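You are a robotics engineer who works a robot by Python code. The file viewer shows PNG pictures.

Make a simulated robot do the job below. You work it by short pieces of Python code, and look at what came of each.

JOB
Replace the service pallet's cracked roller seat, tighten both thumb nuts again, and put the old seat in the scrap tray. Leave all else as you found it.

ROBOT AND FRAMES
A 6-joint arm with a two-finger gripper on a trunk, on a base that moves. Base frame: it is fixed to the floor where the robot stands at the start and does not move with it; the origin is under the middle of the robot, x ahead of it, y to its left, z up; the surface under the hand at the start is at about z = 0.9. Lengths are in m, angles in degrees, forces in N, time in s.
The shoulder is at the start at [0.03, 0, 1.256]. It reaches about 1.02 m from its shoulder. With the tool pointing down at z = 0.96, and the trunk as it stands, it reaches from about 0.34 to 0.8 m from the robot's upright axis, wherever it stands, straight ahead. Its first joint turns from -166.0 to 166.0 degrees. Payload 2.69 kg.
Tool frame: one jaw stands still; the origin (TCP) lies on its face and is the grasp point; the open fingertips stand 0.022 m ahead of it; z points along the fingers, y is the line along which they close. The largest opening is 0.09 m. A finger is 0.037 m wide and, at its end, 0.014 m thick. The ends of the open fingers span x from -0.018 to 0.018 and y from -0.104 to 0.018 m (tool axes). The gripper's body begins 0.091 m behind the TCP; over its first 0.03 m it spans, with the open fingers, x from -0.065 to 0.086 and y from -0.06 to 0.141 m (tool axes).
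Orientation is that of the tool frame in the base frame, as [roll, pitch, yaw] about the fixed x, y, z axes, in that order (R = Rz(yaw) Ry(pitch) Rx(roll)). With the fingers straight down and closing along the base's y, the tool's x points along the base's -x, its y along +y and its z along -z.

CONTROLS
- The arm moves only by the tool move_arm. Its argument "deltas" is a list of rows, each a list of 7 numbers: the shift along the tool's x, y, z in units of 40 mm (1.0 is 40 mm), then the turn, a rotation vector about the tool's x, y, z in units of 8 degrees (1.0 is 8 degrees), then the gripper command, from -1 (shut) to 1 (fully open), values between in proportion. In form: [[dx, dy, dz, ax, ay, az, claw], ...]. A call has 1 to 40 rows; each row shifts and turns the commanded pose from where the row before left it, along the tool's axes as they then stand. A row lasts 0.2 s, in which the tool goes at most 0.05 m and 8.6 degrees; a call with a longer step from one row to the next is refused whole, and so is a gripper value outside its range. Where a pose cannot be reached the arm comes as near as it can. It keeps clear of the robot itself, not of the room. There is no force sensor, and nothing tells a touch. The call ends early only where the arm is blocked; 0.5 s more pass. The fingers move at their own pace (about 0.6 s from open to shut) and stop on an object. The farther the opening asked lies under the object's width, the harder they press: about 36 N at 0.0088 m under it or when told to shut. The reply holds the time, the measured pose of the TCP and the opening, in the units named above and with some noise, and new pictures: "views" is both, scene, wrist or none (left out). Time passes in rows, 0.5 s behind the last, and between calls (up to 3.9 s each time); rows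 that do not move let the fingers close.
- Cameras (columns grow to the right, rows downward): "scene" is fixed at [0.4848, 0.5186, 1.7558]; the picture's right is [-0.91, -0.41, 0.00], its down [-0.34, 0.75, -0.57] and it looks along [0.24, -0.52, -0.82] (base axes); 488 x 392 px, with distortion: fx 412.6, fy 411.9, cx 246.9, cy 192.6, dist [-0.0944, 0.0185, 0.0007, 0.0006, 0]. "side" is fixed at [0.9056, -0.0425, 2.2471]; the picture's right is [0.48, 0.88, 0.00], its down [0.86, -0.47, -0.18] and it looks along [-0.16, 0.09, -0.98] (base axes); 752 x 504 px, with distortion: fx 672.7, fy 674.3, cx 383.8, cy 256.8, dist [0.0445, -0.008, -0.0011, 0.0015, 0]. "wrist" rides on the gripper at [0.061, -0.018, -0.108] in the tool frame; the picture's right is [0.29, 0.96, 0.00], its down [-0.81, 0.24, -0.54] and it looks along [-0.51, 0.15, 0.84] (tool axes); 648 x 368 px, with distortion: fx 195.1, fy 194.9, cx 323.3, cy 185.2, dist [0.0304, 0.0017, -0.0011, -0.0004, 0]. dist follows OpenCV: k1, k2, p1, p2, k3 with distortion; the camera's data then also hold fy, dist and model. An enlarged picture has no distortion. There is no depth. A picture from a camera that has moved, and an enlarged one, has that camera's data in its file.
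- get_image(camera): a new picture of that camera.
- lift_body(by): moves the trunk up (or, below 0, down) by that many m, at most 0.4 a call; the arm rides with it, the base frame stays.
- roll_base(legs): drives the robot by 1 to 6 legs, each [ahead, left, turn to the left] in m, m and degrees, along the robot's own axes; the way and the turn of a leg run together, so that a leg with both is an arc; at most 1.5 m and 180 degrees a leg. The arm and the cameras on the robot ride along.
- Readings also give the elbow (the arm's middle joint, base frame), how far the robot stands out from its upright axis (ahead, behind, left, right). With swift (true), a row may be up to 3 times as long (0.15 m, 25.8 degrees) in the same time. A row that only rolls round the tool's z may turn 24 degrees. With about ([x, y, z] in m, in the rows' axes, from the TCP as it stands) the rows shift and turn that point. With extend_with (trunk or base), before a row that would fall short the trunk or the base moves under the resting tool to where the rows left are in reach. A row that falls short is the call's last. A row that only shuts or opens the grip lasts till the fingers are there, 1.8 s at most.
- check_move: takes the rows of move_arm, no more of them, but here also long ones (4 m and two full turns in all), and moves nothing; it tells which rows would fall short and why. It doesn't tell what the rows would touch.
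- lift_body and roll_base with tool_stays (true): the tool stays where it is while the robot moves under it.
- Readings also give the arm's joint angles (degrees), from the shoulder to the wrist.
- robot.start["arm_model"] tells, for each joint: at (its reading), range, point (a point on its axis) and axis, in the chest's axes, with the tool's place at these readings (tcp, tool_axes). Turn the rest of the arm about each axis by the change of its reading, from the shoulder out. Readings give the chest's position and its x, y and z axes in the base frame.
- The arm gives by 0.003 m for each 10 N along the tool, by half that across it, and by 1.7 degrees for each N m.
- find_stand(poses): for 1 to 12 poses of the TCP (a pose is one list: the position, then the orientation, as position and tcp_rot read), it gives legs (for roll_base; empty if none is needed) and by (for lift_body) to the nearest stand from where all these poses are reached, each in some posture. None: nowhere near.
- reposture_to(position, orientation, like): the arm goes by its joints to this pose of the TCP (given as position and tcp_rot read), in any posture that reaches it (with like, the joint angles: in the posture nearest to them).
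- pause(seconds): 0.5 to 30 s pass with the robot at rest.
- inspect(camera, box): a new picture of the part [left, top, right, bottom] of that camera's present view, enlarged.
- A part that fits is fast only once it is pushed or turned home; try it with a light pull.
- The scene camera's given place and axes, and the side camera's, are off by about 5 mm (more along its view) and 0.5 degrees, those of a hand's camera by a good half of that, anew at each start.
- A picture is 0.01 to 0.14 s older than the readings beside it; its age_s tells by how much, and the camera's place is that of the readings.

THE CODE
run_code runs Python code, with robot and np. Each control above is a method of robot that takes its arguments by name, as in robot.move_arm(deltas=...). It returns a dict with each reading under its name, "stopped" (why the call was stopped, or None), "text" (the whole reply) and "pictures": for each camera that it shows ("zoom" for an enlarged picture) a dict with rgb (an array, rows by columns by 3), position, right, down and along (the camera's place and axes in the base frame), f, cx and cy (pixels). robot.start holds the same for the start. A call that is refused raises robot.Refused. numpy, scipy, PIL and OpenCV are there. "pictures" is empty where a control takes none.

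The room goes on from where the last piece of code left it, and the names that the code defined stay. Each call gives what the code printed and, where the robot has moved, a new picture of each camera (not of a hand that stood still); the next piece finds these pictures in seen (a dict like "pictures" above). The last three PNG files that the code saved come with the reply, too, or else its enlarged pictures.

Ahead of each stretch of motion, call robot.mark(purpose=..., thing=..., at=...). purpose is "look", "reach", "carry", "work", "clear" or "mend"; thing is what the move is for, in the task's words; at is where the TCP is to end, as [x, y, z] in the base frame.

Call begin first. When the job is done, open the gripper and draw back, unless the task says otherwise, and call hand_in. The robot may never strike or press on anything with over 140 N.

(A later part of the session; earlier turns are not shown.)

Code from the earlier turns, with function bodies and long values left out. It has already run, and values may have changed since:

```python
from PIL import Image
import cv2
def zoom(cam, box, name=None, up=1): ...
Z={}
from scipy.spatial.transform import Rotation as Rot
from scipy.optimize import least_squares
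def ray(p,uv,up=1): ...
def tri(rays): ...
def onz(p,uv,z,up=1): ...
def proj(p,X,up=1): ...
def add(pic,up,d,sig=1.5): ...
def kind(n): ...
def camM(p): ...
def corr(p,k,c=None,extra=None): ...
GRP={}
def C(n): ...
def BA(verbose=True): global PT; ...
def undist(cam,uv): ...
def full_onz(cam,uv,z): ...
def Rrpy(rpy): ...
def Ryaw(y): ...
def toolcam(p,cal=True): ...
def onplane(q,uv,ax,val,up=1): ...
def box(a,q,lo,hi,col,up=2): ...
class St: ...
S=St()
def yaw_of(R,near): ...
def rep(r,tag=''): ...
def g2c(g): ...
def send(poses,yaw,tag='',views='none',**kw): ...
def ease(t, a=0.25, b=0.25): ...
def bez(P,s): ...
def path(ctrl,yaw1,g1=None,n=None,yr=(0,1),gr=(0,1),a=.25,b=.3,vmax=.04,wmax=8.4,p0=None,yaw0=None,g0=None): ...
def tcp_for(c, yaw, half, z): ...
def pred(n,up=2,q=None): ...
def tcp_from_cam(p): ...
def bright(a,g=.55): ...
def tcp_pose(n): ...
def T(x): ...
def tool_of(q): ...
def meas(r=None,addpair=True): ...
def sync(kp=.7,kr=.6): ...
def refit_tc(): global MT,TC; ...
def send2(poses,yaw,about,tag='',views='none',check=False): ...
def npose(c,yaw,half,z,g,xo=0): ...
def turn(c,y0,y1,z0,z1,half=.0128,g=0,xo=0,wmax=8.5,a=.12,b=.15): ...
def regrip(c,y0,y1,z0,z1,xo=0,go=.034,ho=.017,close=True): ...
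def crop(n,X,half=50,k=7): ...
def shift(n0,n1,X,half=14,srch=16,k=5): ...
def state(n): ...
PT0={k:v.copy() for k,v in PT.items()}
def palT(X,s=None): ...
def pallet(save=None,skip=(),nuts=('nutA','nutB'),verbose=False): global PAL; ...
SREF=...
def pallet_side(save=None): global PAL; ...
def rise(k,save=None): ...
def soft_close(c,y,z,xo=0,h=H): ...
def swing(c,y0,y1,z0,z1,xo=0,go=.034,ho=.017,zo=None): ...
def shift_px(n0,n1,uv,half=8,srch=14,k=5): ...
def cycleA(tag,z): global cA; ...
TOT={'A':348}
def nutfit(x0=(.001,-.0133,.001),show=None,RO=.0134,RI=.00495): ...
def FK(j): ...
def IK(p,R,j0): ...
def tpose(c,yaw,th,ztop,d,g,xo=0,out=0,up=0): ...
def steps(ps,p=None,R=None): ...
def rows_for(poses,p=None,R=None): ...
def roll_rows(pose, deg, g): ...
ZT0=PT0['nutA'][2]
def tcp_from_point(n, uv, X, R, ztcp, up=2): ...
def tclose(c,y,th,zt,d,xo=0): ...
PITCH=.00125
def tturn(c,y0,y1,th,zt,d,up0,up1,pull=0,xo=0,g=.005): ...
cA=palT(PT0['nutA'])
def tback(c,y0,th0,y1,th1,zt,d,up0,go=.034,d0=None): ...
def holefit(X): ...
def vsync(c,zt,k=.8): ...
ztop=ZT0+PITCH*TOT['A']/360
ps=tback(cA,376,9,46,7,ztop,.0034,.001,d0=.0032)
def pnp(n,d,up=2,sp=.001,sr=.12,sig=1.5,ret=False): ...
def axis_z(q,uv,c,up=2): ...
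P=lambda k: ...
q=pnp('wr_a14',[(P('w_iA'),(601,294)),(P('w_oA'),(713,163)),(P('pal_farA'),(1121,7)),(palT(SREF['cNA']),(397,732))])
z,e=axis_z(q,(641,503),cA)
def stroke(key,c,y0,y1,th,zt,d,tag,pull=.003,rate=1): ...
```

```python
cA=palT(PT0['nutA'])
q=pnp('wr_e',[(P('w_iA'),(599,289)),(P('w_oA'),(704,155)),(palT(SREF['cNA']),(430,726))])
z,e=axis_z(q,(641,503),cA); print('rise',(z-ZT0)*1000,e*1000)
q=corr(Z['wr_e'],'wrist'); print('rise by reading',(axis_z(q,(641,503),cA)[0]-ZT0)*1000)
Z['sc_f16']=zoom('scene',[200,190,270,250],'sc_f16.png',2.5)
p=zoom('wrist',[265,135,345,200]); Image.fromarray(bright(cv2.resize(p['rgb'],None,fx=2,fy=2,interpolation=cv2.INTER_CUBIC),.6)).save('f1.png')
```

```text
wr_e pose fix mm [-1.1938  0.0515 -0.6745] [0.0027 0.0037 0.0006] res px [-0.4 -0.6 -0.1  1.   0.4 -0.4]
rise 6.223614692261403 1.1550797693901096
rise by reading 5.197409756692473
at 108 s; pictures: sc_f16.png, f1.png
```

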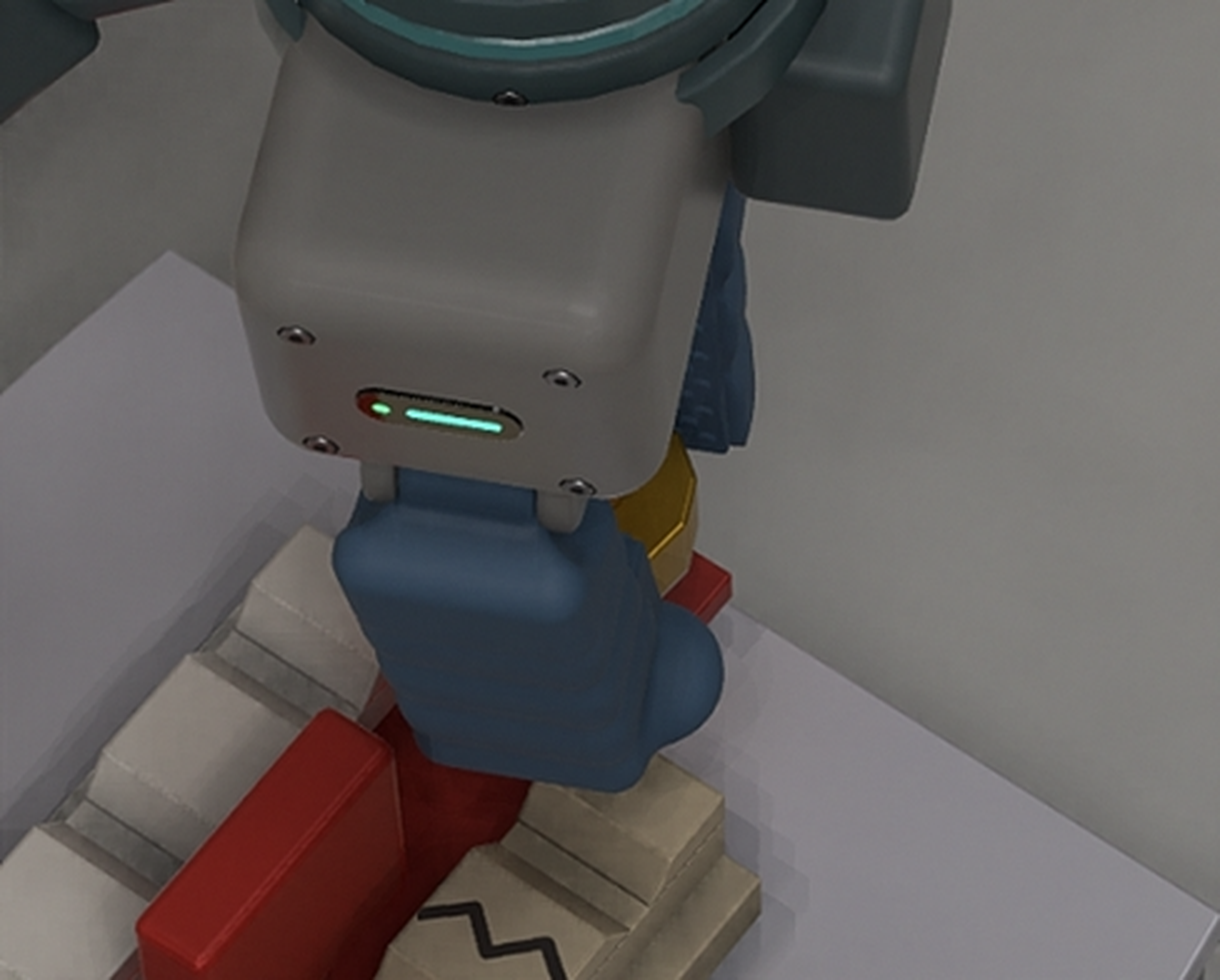

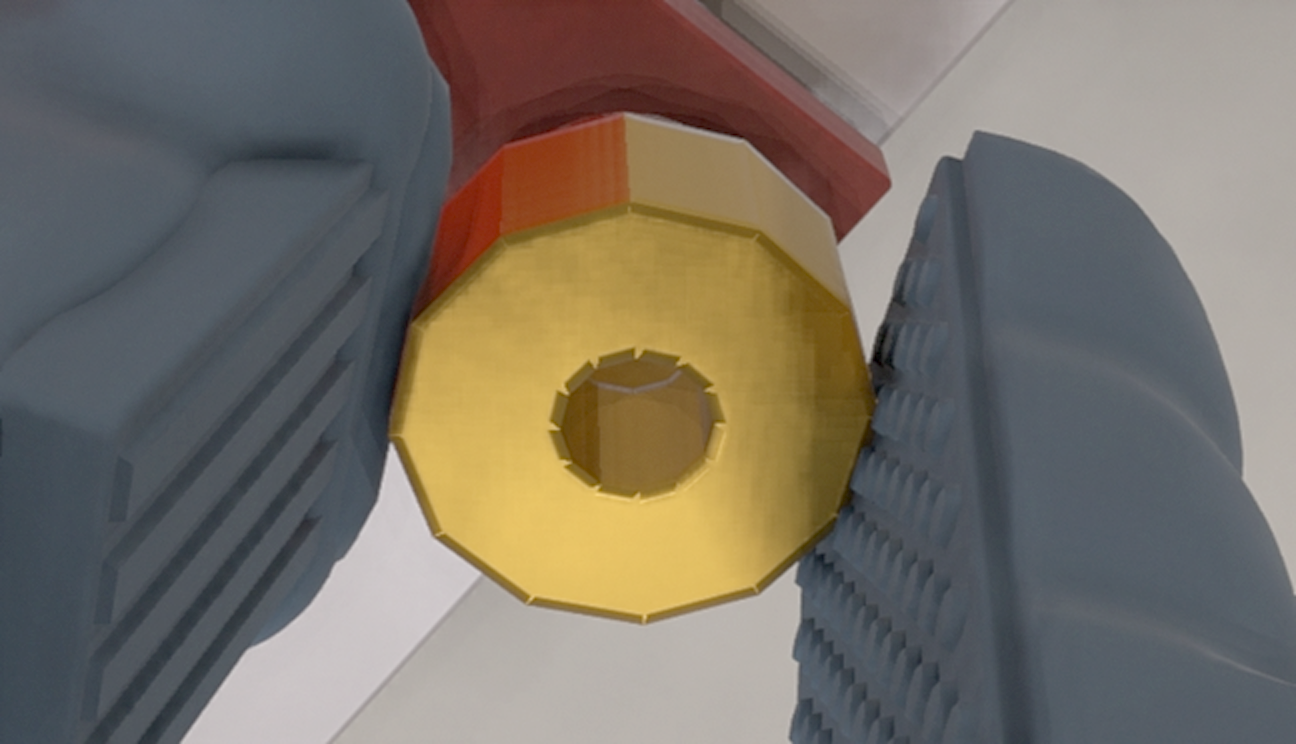

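```python
def nutpose(p,top,bot,up=2):
    q=toolcam(p); ang=np.radians(15-30*0)
    def model(x,ks,z): 
        a=x[5]+np.radians(30)*np.array(ks); V=np.stack([.01346*np.cos(a),.01346*np.sin(a),np.full(len(a),z)],1)
        return Rot.from_rotvec([x[3],x[4],0]).apply(V)+x[:3]
    f=lambda x:np.r_[(proj(q,model(x,list(top),.0004),up)-np.array(list(top.values()))).ravel(),(proj(q,model(x,list(bot),x[6]),up)-np.array(list(bot.values()))).ravel(),(x[6]-.0117)/.0002]
    s=least_squares(f,[0,-.013,.003,0,0,np.radians(15),.012],x_scale=[1e-3]*3+[1e-2]*3+[1e-3])
    print('pos mm',s.x[:3]*1000,'tilt x,y deg',np.degrees(s.x[3:5]),'spin',np.degrees(s.x[5]),'h',s.x[6],'rms',np.sqrt(np.mean(s.fun**2)))
    return s.x
top=dict(enumerate([(630,203),(760,232),(848,307),(875,413),(840,516),(757,596),(645,624),(527,603),(436,538),(388,436),(411,325),(499,240)]))
bot={0:(624,113),1:(744,139),2:(828,216),-1:(502,149)}
x=nutpose(p,top,bot)
pm,Rm=meas(); print('nut top in base',pm+Rm@x[:3],'stud',cA,'expected z on thread',ZT0+PITCH*4)
x2=nutpose(Z['wr_a14'],{0:(638,408),1:(691,419),2:(729,450),3:(743,494),4:(731,539),5:(694,576),6:(643,591),7:(592,583),8:(552,555),9:(534,510),10:(545,463),11:(583,425)},{0:(634,367),1:(686,378),-1:(583,383)})
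```

```text
pos mm [  2.6083 -13.3235   0.402 ] tilt x,y deg [7.0316 0.3694] spin -15.462768450170486 h 0.011902088285475556 rms 1.9197698900024818
   meas [0.697  0.0983 1.0084] -cmd mm [ 0.3282  0.5703 -0.7186] tool [ 0.448  -0.5658  0.6545] drot [-0.3082 -0.2049  0.0041] | cam-read [-0.4753  0.1792  0.2458] [ 0.1829  0.2108 -0.1147]
nut top in base [0.6965 0.1117 1.0063] stud [0.694  0.1098 0.9953] expected z on thread 1.0002759105111145
pos mm [  2.1666 -13.2943   1.6715] tilt x,y deg [ 8.5499 -0.0204] spin -15.69487745692562 h 0.012011707855964626 rms 1.8301527058581362
at 108 s; pictures: 204_zoom.png
```

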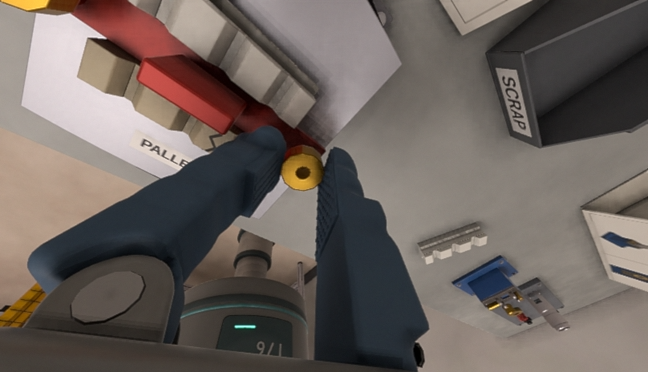

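```python
robot.mark(purpose='work',thing='thumb nut',at=(S.p+[0,0,.003]).tolist())
ps=[(S.p+np.array([0,0,dz]),S.R.copy(),.005) for dz in(.0015,.003)]
r=send(ps,373,'A pull'); pm,Rm=meas(); pallet_side()
Z['sc_f17']=zoom('scene',[200,190,270,250],'sc_f17.png',2.5)
print('nut',shift_px('sc_f16','sc_f17',(274,207),7),'tip',shift_px('sc_f16','sc_f17',(292,178),8),'seat',shift_px('sc_f16','sc_f17',(290,319)))
```

```text
A pull t=109.3 pos=[0.6971 0.0975 1.011 ] rot=[172.7, 0.1, 12.9] gap=0.0262 j=[-13.6, 40.9, 0.0, 104.8, -12.8, 34.9, -168.7] stopped=None
    meas-cmd mm=[ 0.4658 -0.2193 -1.1415] tool=[0.4045 0.177  1.1718] drot=[-0.2999 -0.1117  0.0868]
   meas [0.6968 0.0983 1.0109] -cmd mm [ 0.1973  0.5914 -1.216 ] tool [ 0.3253 -0.6761  1.1421] drot [-0.2891 -0.0952  0.04  ] | cam-read [-0.537   1.6214 -0.149 ] [ 0.0216  0.0332 -0.0936]
pallet dx,dy mm [-0.9006 -0.293 ] rot -0.86 ['cNA', 'cNB', 'cFB', 'cFA'] res 0.06  A [0.694  0.1098] B [0.7222 0.2433]
nut (array([ 0.8, -6.6]), 0.99) tip (array([ 1. , -6.4]), 1.0) seat (array([0., 0.]), 0.99)
at 109 s; pictures: scene, wrist, side, sc_f17.png
```

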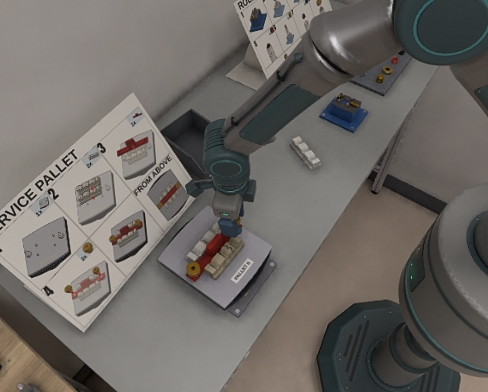

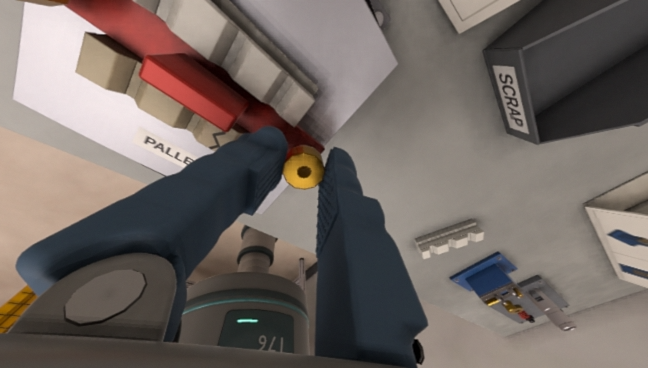

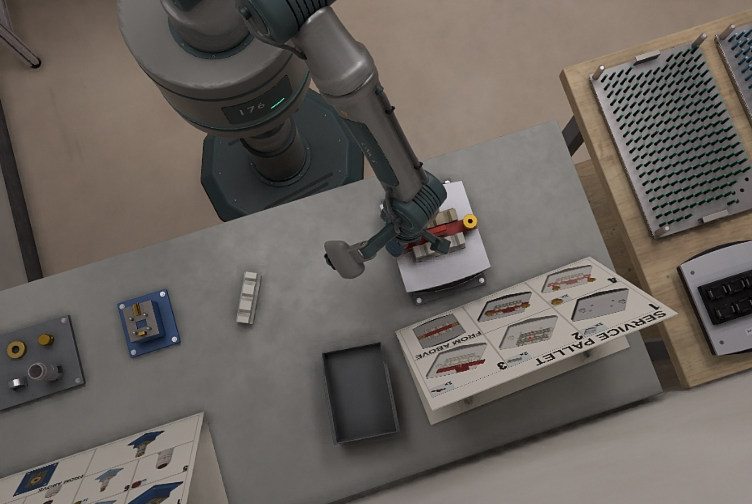

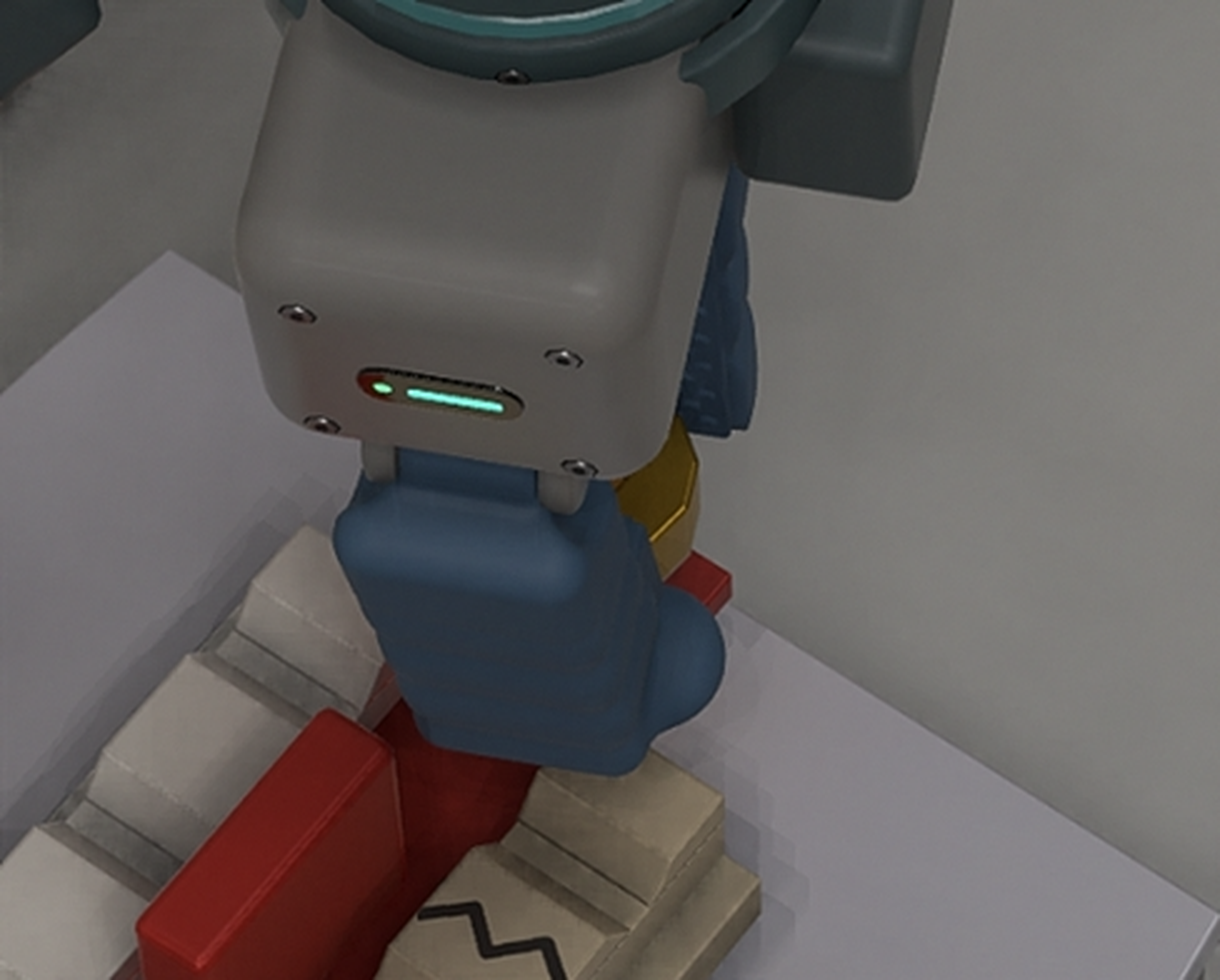

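```python
print({k:PT0[k][2] for k in('nb_nl','nf_nl','n_fr','barA_near','barB_far','lab1','fl_oA','iA','nutA','h_nA')})
ZTAB=PT0['n_fr'][2]-.0255; print(ZTAB)
NT=np.array([.0005,-.0133,.0046])
def spline(pts,vmax=.03,a=.25,b=.35,n=None):
    # smooth path through Bezier control points, at even pace with soft ends
    D=np.array([bez(pts,x) for x in np.linspace(0,1,400)]); L=np.r_[0,np.cumsum(np.linalg.norm(np.diff(D,axis=0),axis=1))]
    if n is None: n=max(3,int(np.ceil(L[-1]/vmax/(1-a/2-b/2))))
    s=ease(np.arange(1,n+1)/n,a,b)*L[-1]
    return np.stack([np.interp(s,L,D[:,i]) for i in range(3)],1)
parkA=np.array([.635,.022])
pe=np.array([*parkA,ZTAB+.0245+.003])-S.R@NT
p0=S.p.copy(); p1=p0+[0,0,.010]
pts=[p0+[0,0,.004],p1]+list(spline([p1,p1+[0,0,.02],np.r_[pe[:2]+[.01,0],1.06],np.r_[pe[:2],1.0],pe],vmax=.022,a=.1,b=.4))
print(np.round(pts,4))
ps=[(p,S.R.copy(),.005) for p in pts]
print(robot.check_move(deltas=rows_for(ps))['text'])
robot.mark(purpose='carry',thing='thumb nut',at=(pe-[0,0,.003]).tolist())
r=send(ps,373,'A carry'); pm,Rm=meas(); pallet_side()
Z['wr_e']=zoom('wrist',[265,135,345,200]); Image.fromarray(bright(cv2.resize(Z['wr_e']['rgb'],None,fx=2,fy=2,interpolation=cv2.INTER_CUBIC),.6)).save('f1.png')
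Z['sc_sA']=zoom('scene',[200,190,270,250],'sc_sA.png',2.5)
Z['si_sA']=zoom('side',[380,195,505,279],'si_sA.png',2)
```

```text
{'nb_nl': np.float64(0.9034942778269643), 'nf_nl': np.float64(0.9122990394551032), 'n_fr': np.float64(0.9289298893717262), 'barA_near': np.float64(0.9707064971583533), 'barB_far': np.float64(0.9707471106649183), 'lab1': np.float64(0.9558382373154986), 'fl_oA': np.float64(0.9653014270696283), 'iA': np.float64(0.9811419483652996), 'nutA': np.float64(0.9952759105111146), 'h_nA': np.float64(1.0071989474555656)}
0.9034298893717262
[[0.6966 0.0977 1.0161]
 [0.6966 0.0977 1.0221]
 [0.6945 0.0939 1.0291]
 [0.6852 0.078  1.0365]
 [0.6747 0.0606 1.038 ]
 [0.664  0.0438 1.034 ]
 [0.6542 0.0292 1.024 ]
 [0.6464 0.0187 1.0085]
 [0.6414 0.0129 0.9897]
 [0.6388 0.0104 0.971 ]
 [0.6378 0.0097 0.9562]
 [0.6374 0.0096 0.9456]
 [0.6374 0.0096 0.9392]
 [0.6374 0.0096 0.9371]]
every row is in reach
A carry t=112.4 pos=[0.6374 0.0108 0.9357] rot=[172.9, 0.2, 12.8] gap=0.0262 j=[-4.7, 44.6, 0.0, 117.3, -22.6, 18.5, -166.7] stopped=None
    meas-cmd mm=[ 0.0437  1.2288 -1.4165] tool=[ 0.319  -1.3512  1.2612] drot=[-0.0997 -0.223   0.1739]
   meas [0.6373 0.0106 0.9359] -cmd mm [-0.1053  1.0674 -1.1713] tool [ 0.1375 -1.1986  1.0329] drot [-0.0838 -0.1826  0.136 ] | cam-read [-0.2982 -0.3227  0.4904] [ 0.0317  0.0808 -0.0759]
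pallet dx,dy mm [-0.9006 -0.293 ] rot -0.86 ['cNA', 'cNB', 'cFB', 'cFA'] res 0.06  A [0.694  0.1098] B [0.7222 0.2433]
at 112 s; pictures: scene, wrist, side, f1.png, sc_sA.png, si_sA.png
```

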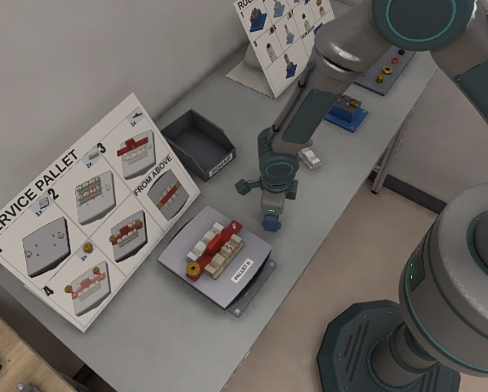

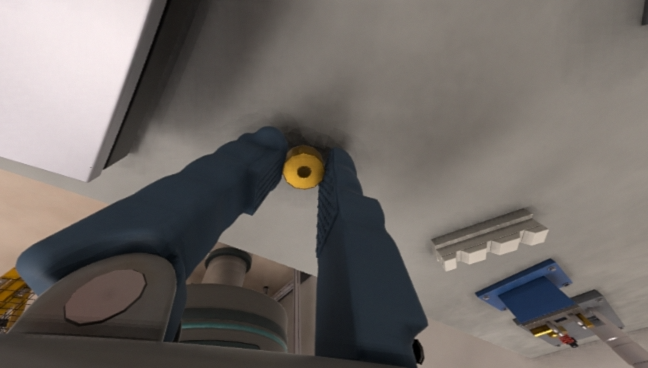

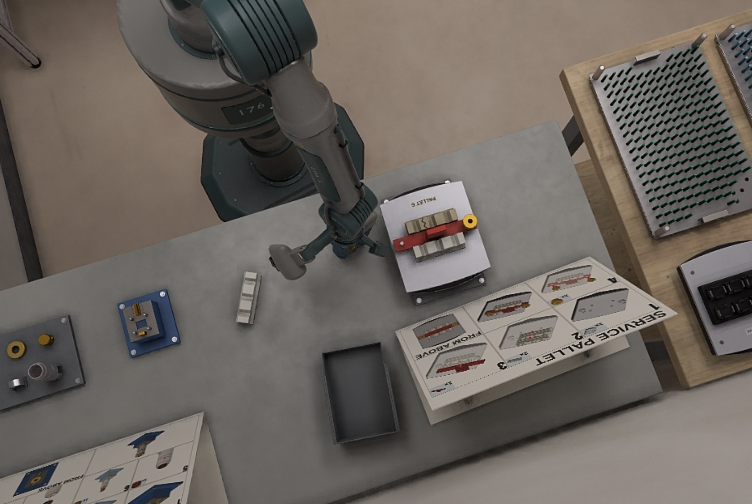

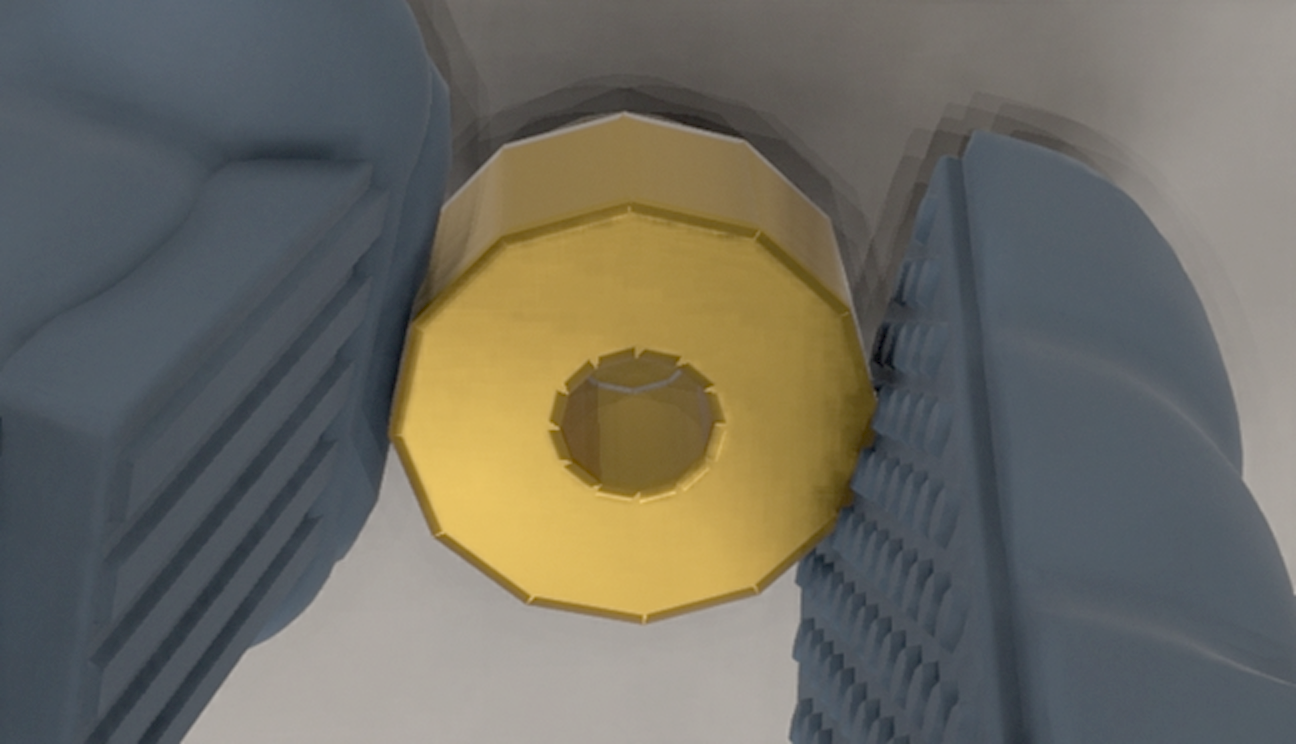

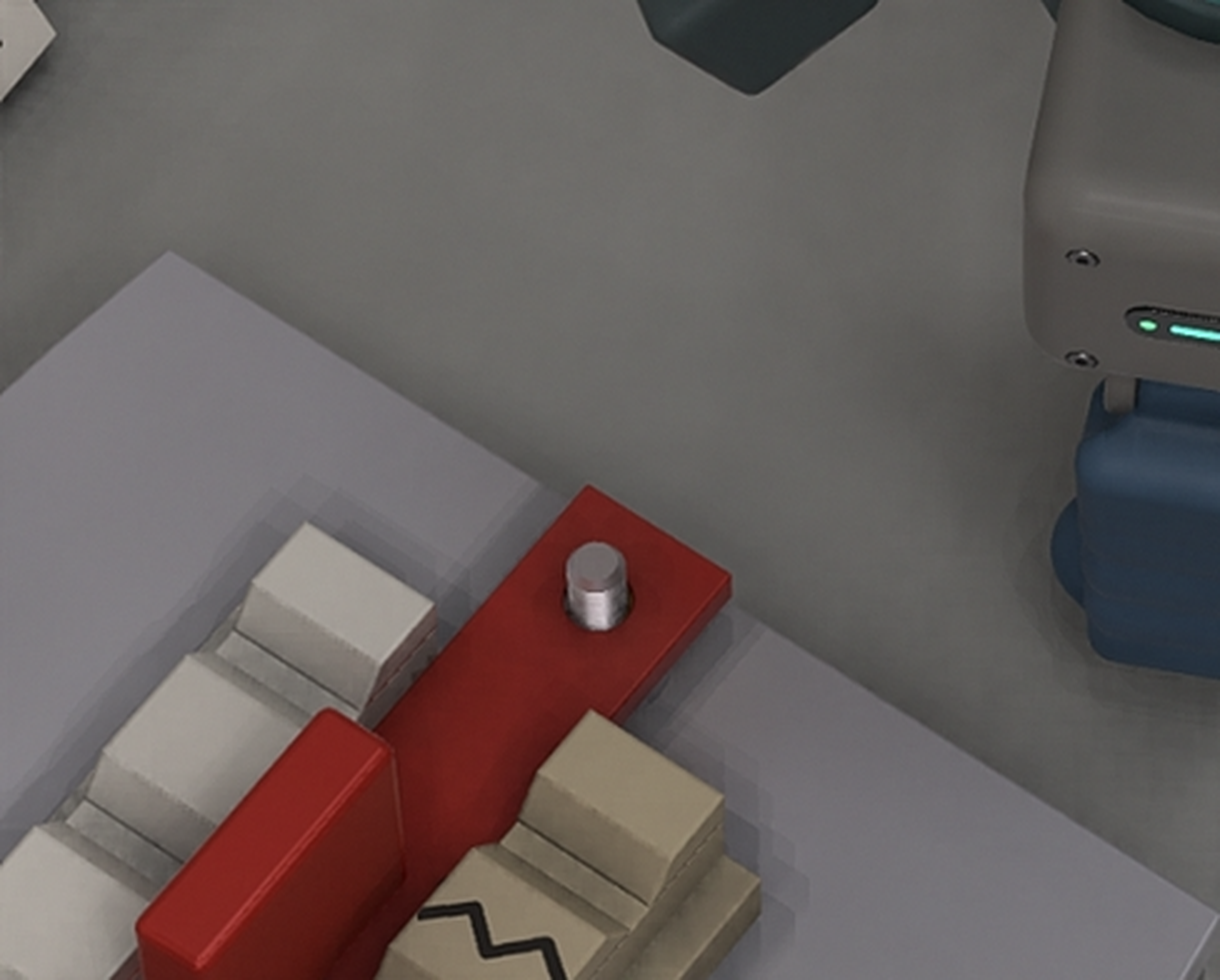

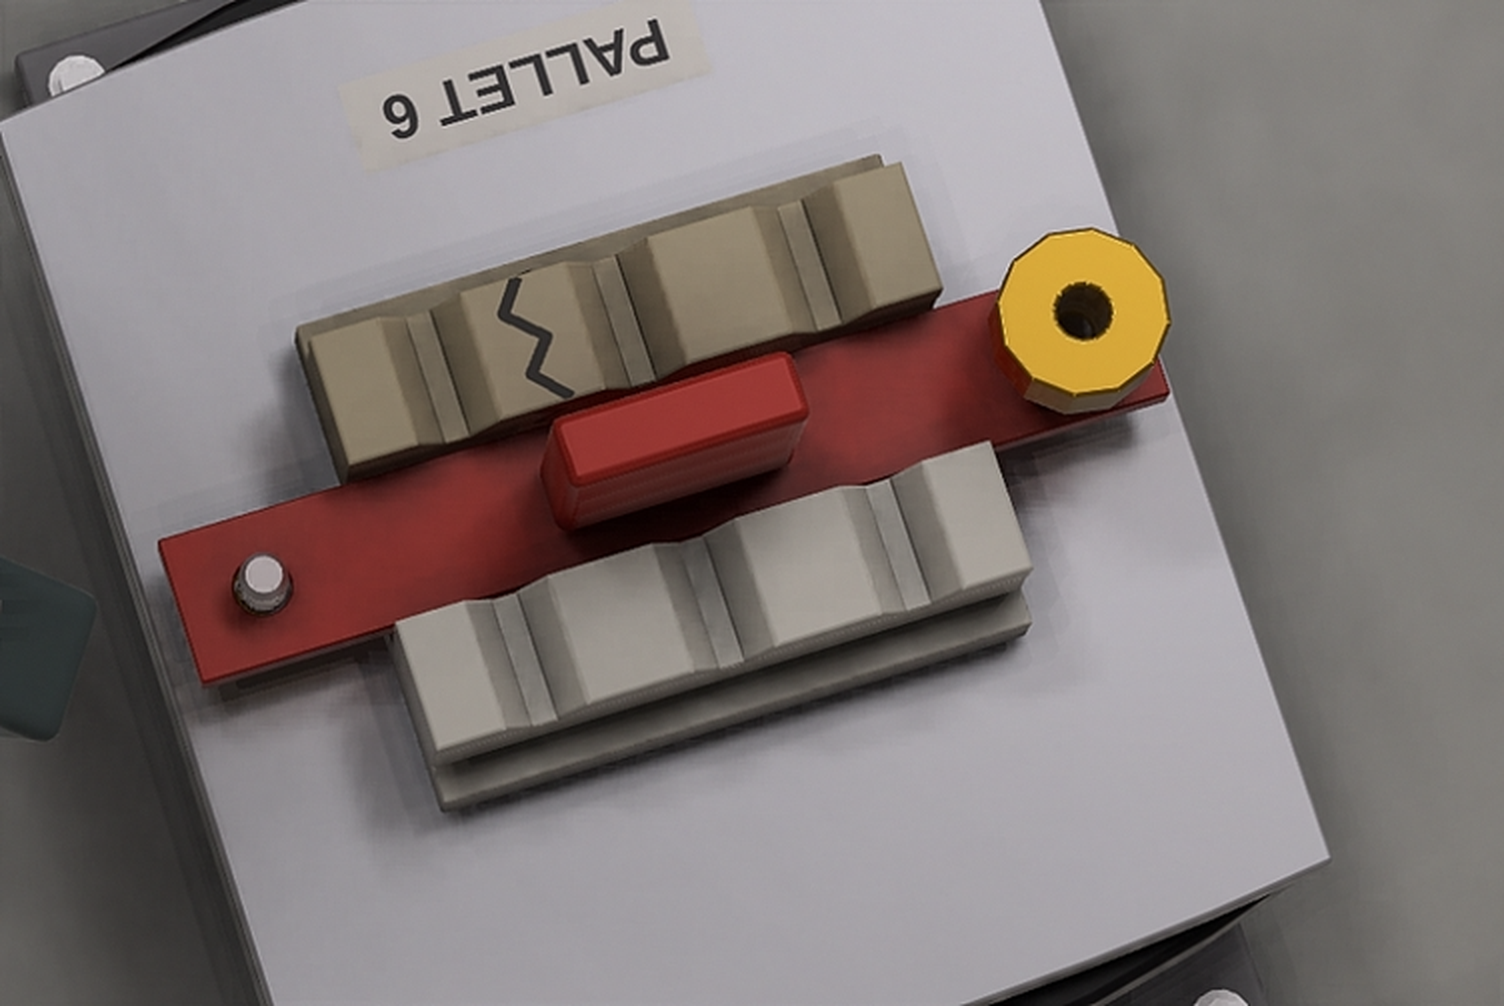

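```python
q=C('si_p')
vB=[(1091,228),(1133,241),(1162,275),(1170,317),(1155,358),(1123,387),(1079,396),(1037,383),(1007,350),(998,308),(1013,266),(1046,238)]
V=np.array([onz(q,uv,ZT0,2) for uv in vB]); cBm=V.mean(0); an=np.degrees(np.arctan2(V[:,1]-cBm[1],V[:,0]-cBm[0]))
fl=(np.degrees(np.angle(np.exp(1j*np.radians(an*12)).mean()))/12+15)%30; print('B',cBm,P('nutB'),'flats at',fl,'R',np.linalg.norm(V-cBm,axis=1).mean())
sA,e=tri([ray(C('sc_sA'),(596,565),2.5),ray(C('si_sA'),(264,574),2)]); print('stud A top',sA,e,P('nutA'))
robot.mark(purpose='carry',thing='thumb nut',at=(S.p-[0,0,.0025]).tolist())
p0=S.p.copy(); R0=S.R.copy()
ps=[(p0+[0,0,-.0015],R0,.005),(p0+[0,0,-.0025],R0,.005),(p0+[0,0,-.0025],R0,.020),(p0+[0,0,-.0022],R0,.028),(p0+[0,0,-.0022],R0,.034)]
r=send(ps,373,'A set'); pm,Rm=meas(); PARKA=dict(p=pm,R=Rm)
Z['wr_e']=zoom('wrist',[265,135,345,200]); Image.fromarray(bright(cv2.resize(Z['wr_e']['rgb'],None,fx=2,fy=2,interpolation=cv2.INTER_CUBIC),.6)).save('f1.png')
```

```text
B [0.7223 0.2434 0.9953] [0.7222 0.2433 0.9953] flats at 11.870507615833194 R 0.013741583261967052
stud A top [0.6938 0.11   0.9808] [0.1, 0.1] [0.694  0.1098 0.9953]
A set t=114.1 pos=[0.6376 0.0095 0.9337] rot=[173.1, -0.2, 12.9] gap=0.0342 j=[-4.6, 44.7, 0.0, 117.5, -22.8, 17.9, -166.6] stopped=None
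    meas-cmd mm=[ 0.2437 -0.0712 -1.2165] tool=[ 0.2215 -0.0249  1.2225] drot=[0.0998 0.1864 0.1235]
   meas [0.6369 0.0098 0.9343] -cmd mm [-0.4682  0.2472 -0.6469] tool [-0.4006 -0.4224  0.5999] drot [0.1054 0.1496 0.0424] | cam-read [-1.4238  0.6368  1.1392] [ 0.0114 -0.0738 -0.1621]
at 114 s; pictures: scene, wrist, side, f1.png
```

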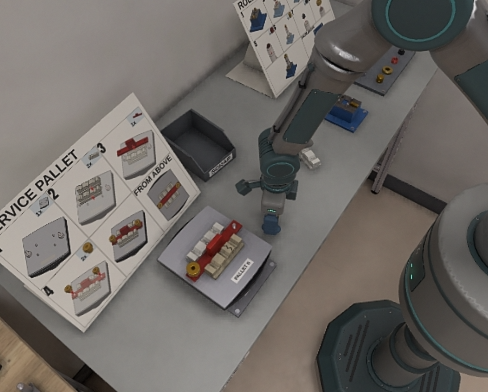

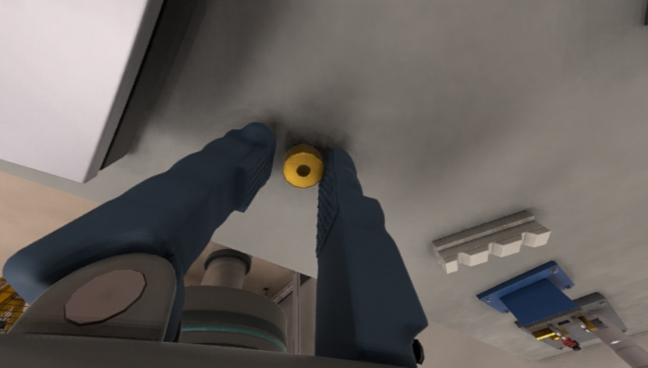

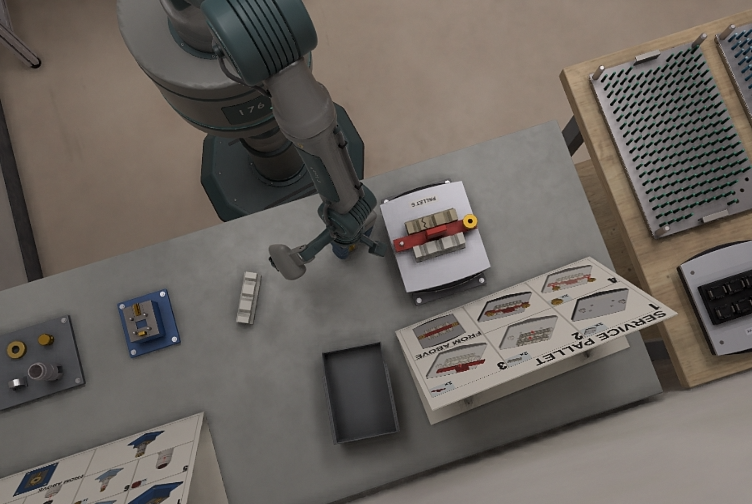

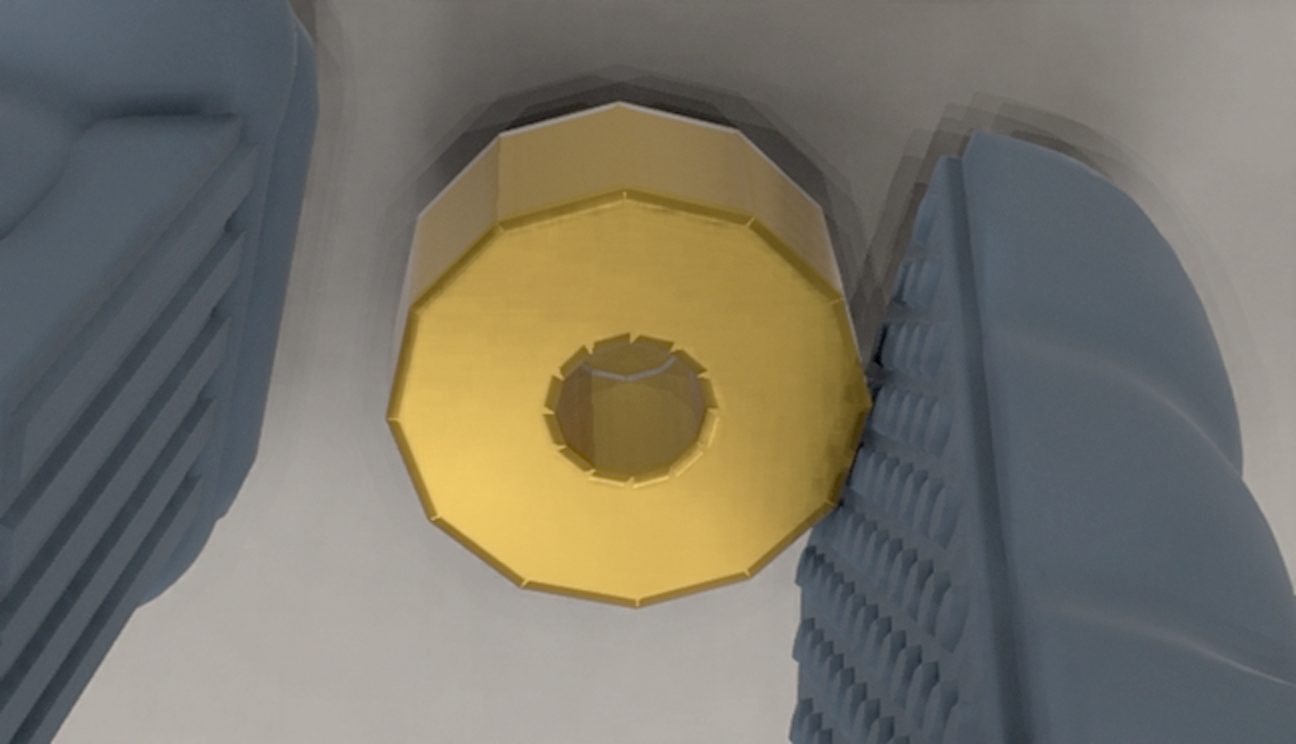

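```python
S.p=S.p+np.array([-.0002,.0006,-.0009])
def Rt(yaw,th=0): return Ryaw(yaw)@Rot.from_euler('x',-th,degrees=True).as_matrix()
def travel(pts,y0,y1,th0,th1,g0,g1,i0=0,i1=None,gi=None):
    n=len(pts); i1=n-1 if i1 is None else i1
    m=i1-i0+1; w=np.ones(m); w[0]=w[-1]=.55; s=np.r_[np.zeros(i0),np.cumsum(w)/w.sum(),np.ones(n-1-i1)]
    gi=gi or (i0,i1); sg=np.clip((np.arange(n)-gi[0]+1)/(gi[1]-gi[0]+1),0,1)
    return [(np.array(pts[i]),Rt(y0+(y1-y0)*s[i],th0+(th1-th0)*s[i]),g0+(g1-g0)*sg[i]) for i in range(n)]
cB=P('nutB'); p0=S.p.copy(); out=Ryaw(373)[:,1]
gB=npose(cB,102,.0165,.9992,.036)[0]
p1=p0+out*.003+[0,0,.002]; p2=p0+out*.004+[0,0,.014]
mid=spline([p2,p2+[0,0,.13],np.r_[p2[:2]+[.01,.04],1.08],np.r_[gB[:2]-[0,.03],1.07],np.r_[gB[:2],1.075],np.r_[gB[:2],1.022]],n=34,a=.0,b=.1)
pts=[p1,p2]+list(mid)+[np.r_[gB[:2],z] for z in(1.012,1.005,1.001,.9992)]
ps=travel(pts,373,102,7,0,.034,.036,3,35,gi=(3,3))
print(steps(ps)); print(np.round(pts,3)[::2]); print(robot.check_move(deltas=rows_for(ps))['text'])
```

```text
[(3.6, 0.0), (12.0, 0.0), (11.3, 0.0), (11.3, 4.6), (11.3, 8.4), (11.3, 8.4), (11.3, 8.4), (11.3, 8.4), (11.3, 8.4), (11.3, 8.4), (11.3, 8.4), (11.3, 8.4), (11.3, 8.4), (11.3, 8.4), (11.3, 8.4), (11.3, 8.4), (11.3, 8.4), (11.3, 8.4), (11.3, 8.4), (11.3, 8.4), (11.3, 8.4), (11.3, 8.4), (11.3, 8.4), (11.3, 8.4), (11.3, 8.4), (11.3, 8.4), (11.3, 8.4), (11.3, 8.4), (11.3, 8.4), (11.3, 8.4), (11.3, 8.4), (11.2, 8.4), (10.9, 8.4), (8.3, 8.4), (5.0, 8.4), (1.7, 4.6), (10.0, 0.0), (7.0, 0.0), (4.0, 0.0), (1.8, 0.0)]
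[[0.638 0.007 0.936]
 [0.638 0.006 0.959]
 [0.639 0.008 0.982]
 [0.64  0.012 1.004]
 [0.643 0.02  1.025]
 [0.648 0.033 1.042]
 [0.656 0.05  1.054]
 [0.665 0.07  1.061]
 [0.674 0.09  1.066]
 [0.683 0.11  1.069]
 [0.692 0.131 1.07 ]
 [0.701 0.152 1.07 ]
 [0.71  0.172 1.069]
 [0.719 0.193 1.067]
 [0.727 0.213 1.063]
 [0.735 0.233 1.054]
 [0.738 0.245 1.037]
 [0.738 0.247 1.024]
 [0.738 0.247 1.012]
 [0.738 0.247 1.001]]
every row is in reach
at 114 s; pictures: scene, wrist, side
```

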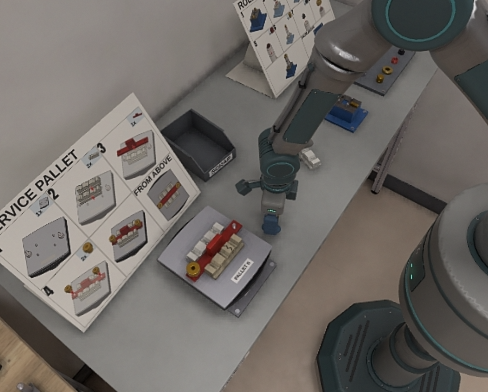

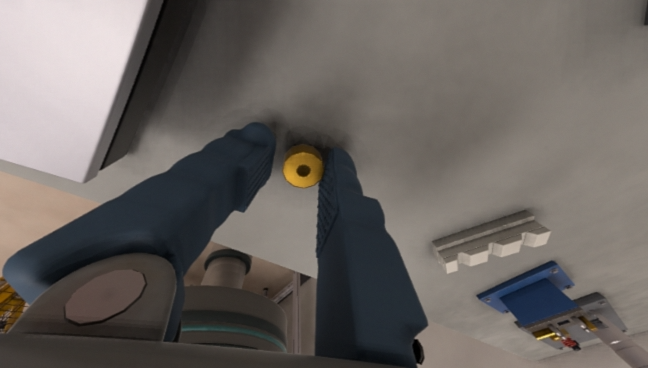

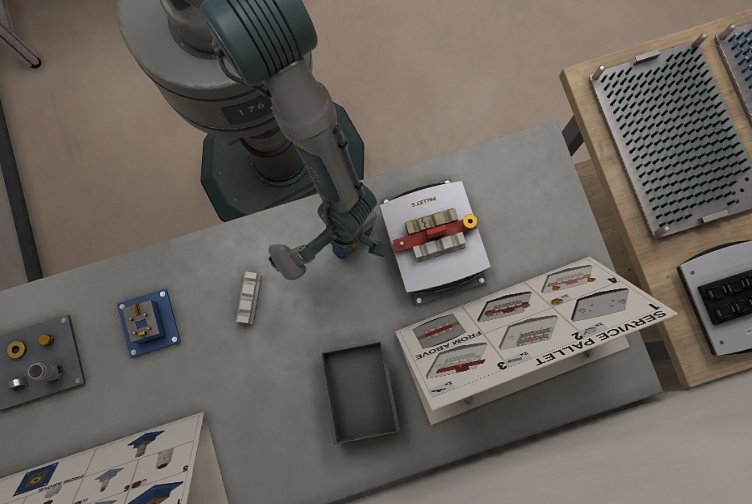

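```python
robot.mark(purpose='reach',thing='second thumb nut',at=ps[-1][0].tolist())
r=send(ps,102,'to B'); pallet_side(); cB=P('nutB'); vsync(cB,ZT0)
Z['wr_b1']=zoom('wrist',[170,70,410,230],'wr_b1.png',2); GRP['wr_b1']='gb1'
Z['sc_b1']=zoom('scene',[160,230,240,300],'sc_b1.png',2.5)
```

```text
to B t=122.4 pos=[0.7401 0.2468 0.9992] rot=[-179.8, 0.1, 102.0] gap=0.0365 j=[-23.2, 50.4, 0.0, 86.2, -0.1, 43.4, 101.3] stopped=None
    meas-cmd mm=[1.711  0.1178 0.    ] tool=[-0.2406  1.6981  0.    ] drot=[ 0.2    -0.1     0.0002]
pallet dx,dy mm [-0.9165 -0.2866] rot -0.86 ['cNA', 'cFB', 'cFA'] res 0.04  A [0.694  0.1098] B [0.7222 0.2433]
   meas [0.7402 0.2468 0.9985] -cmd mm [ 1.82    0.1645 -0.6646] tool [-0.2175  1.8144  0.6646] drot [ 0.1854 -0.0538 -0.0316] | cam-read [ 0.2179  0.0934 -1.3292] [-0.0294  0.0924 -0.0638]
   by nut picture: -cmd mm [ 1.7902 -0.0283 -0.4652] score 0.74
at 122 s; pictures: scene, wrist, side, wr_b1.png, sc_b1.png
```

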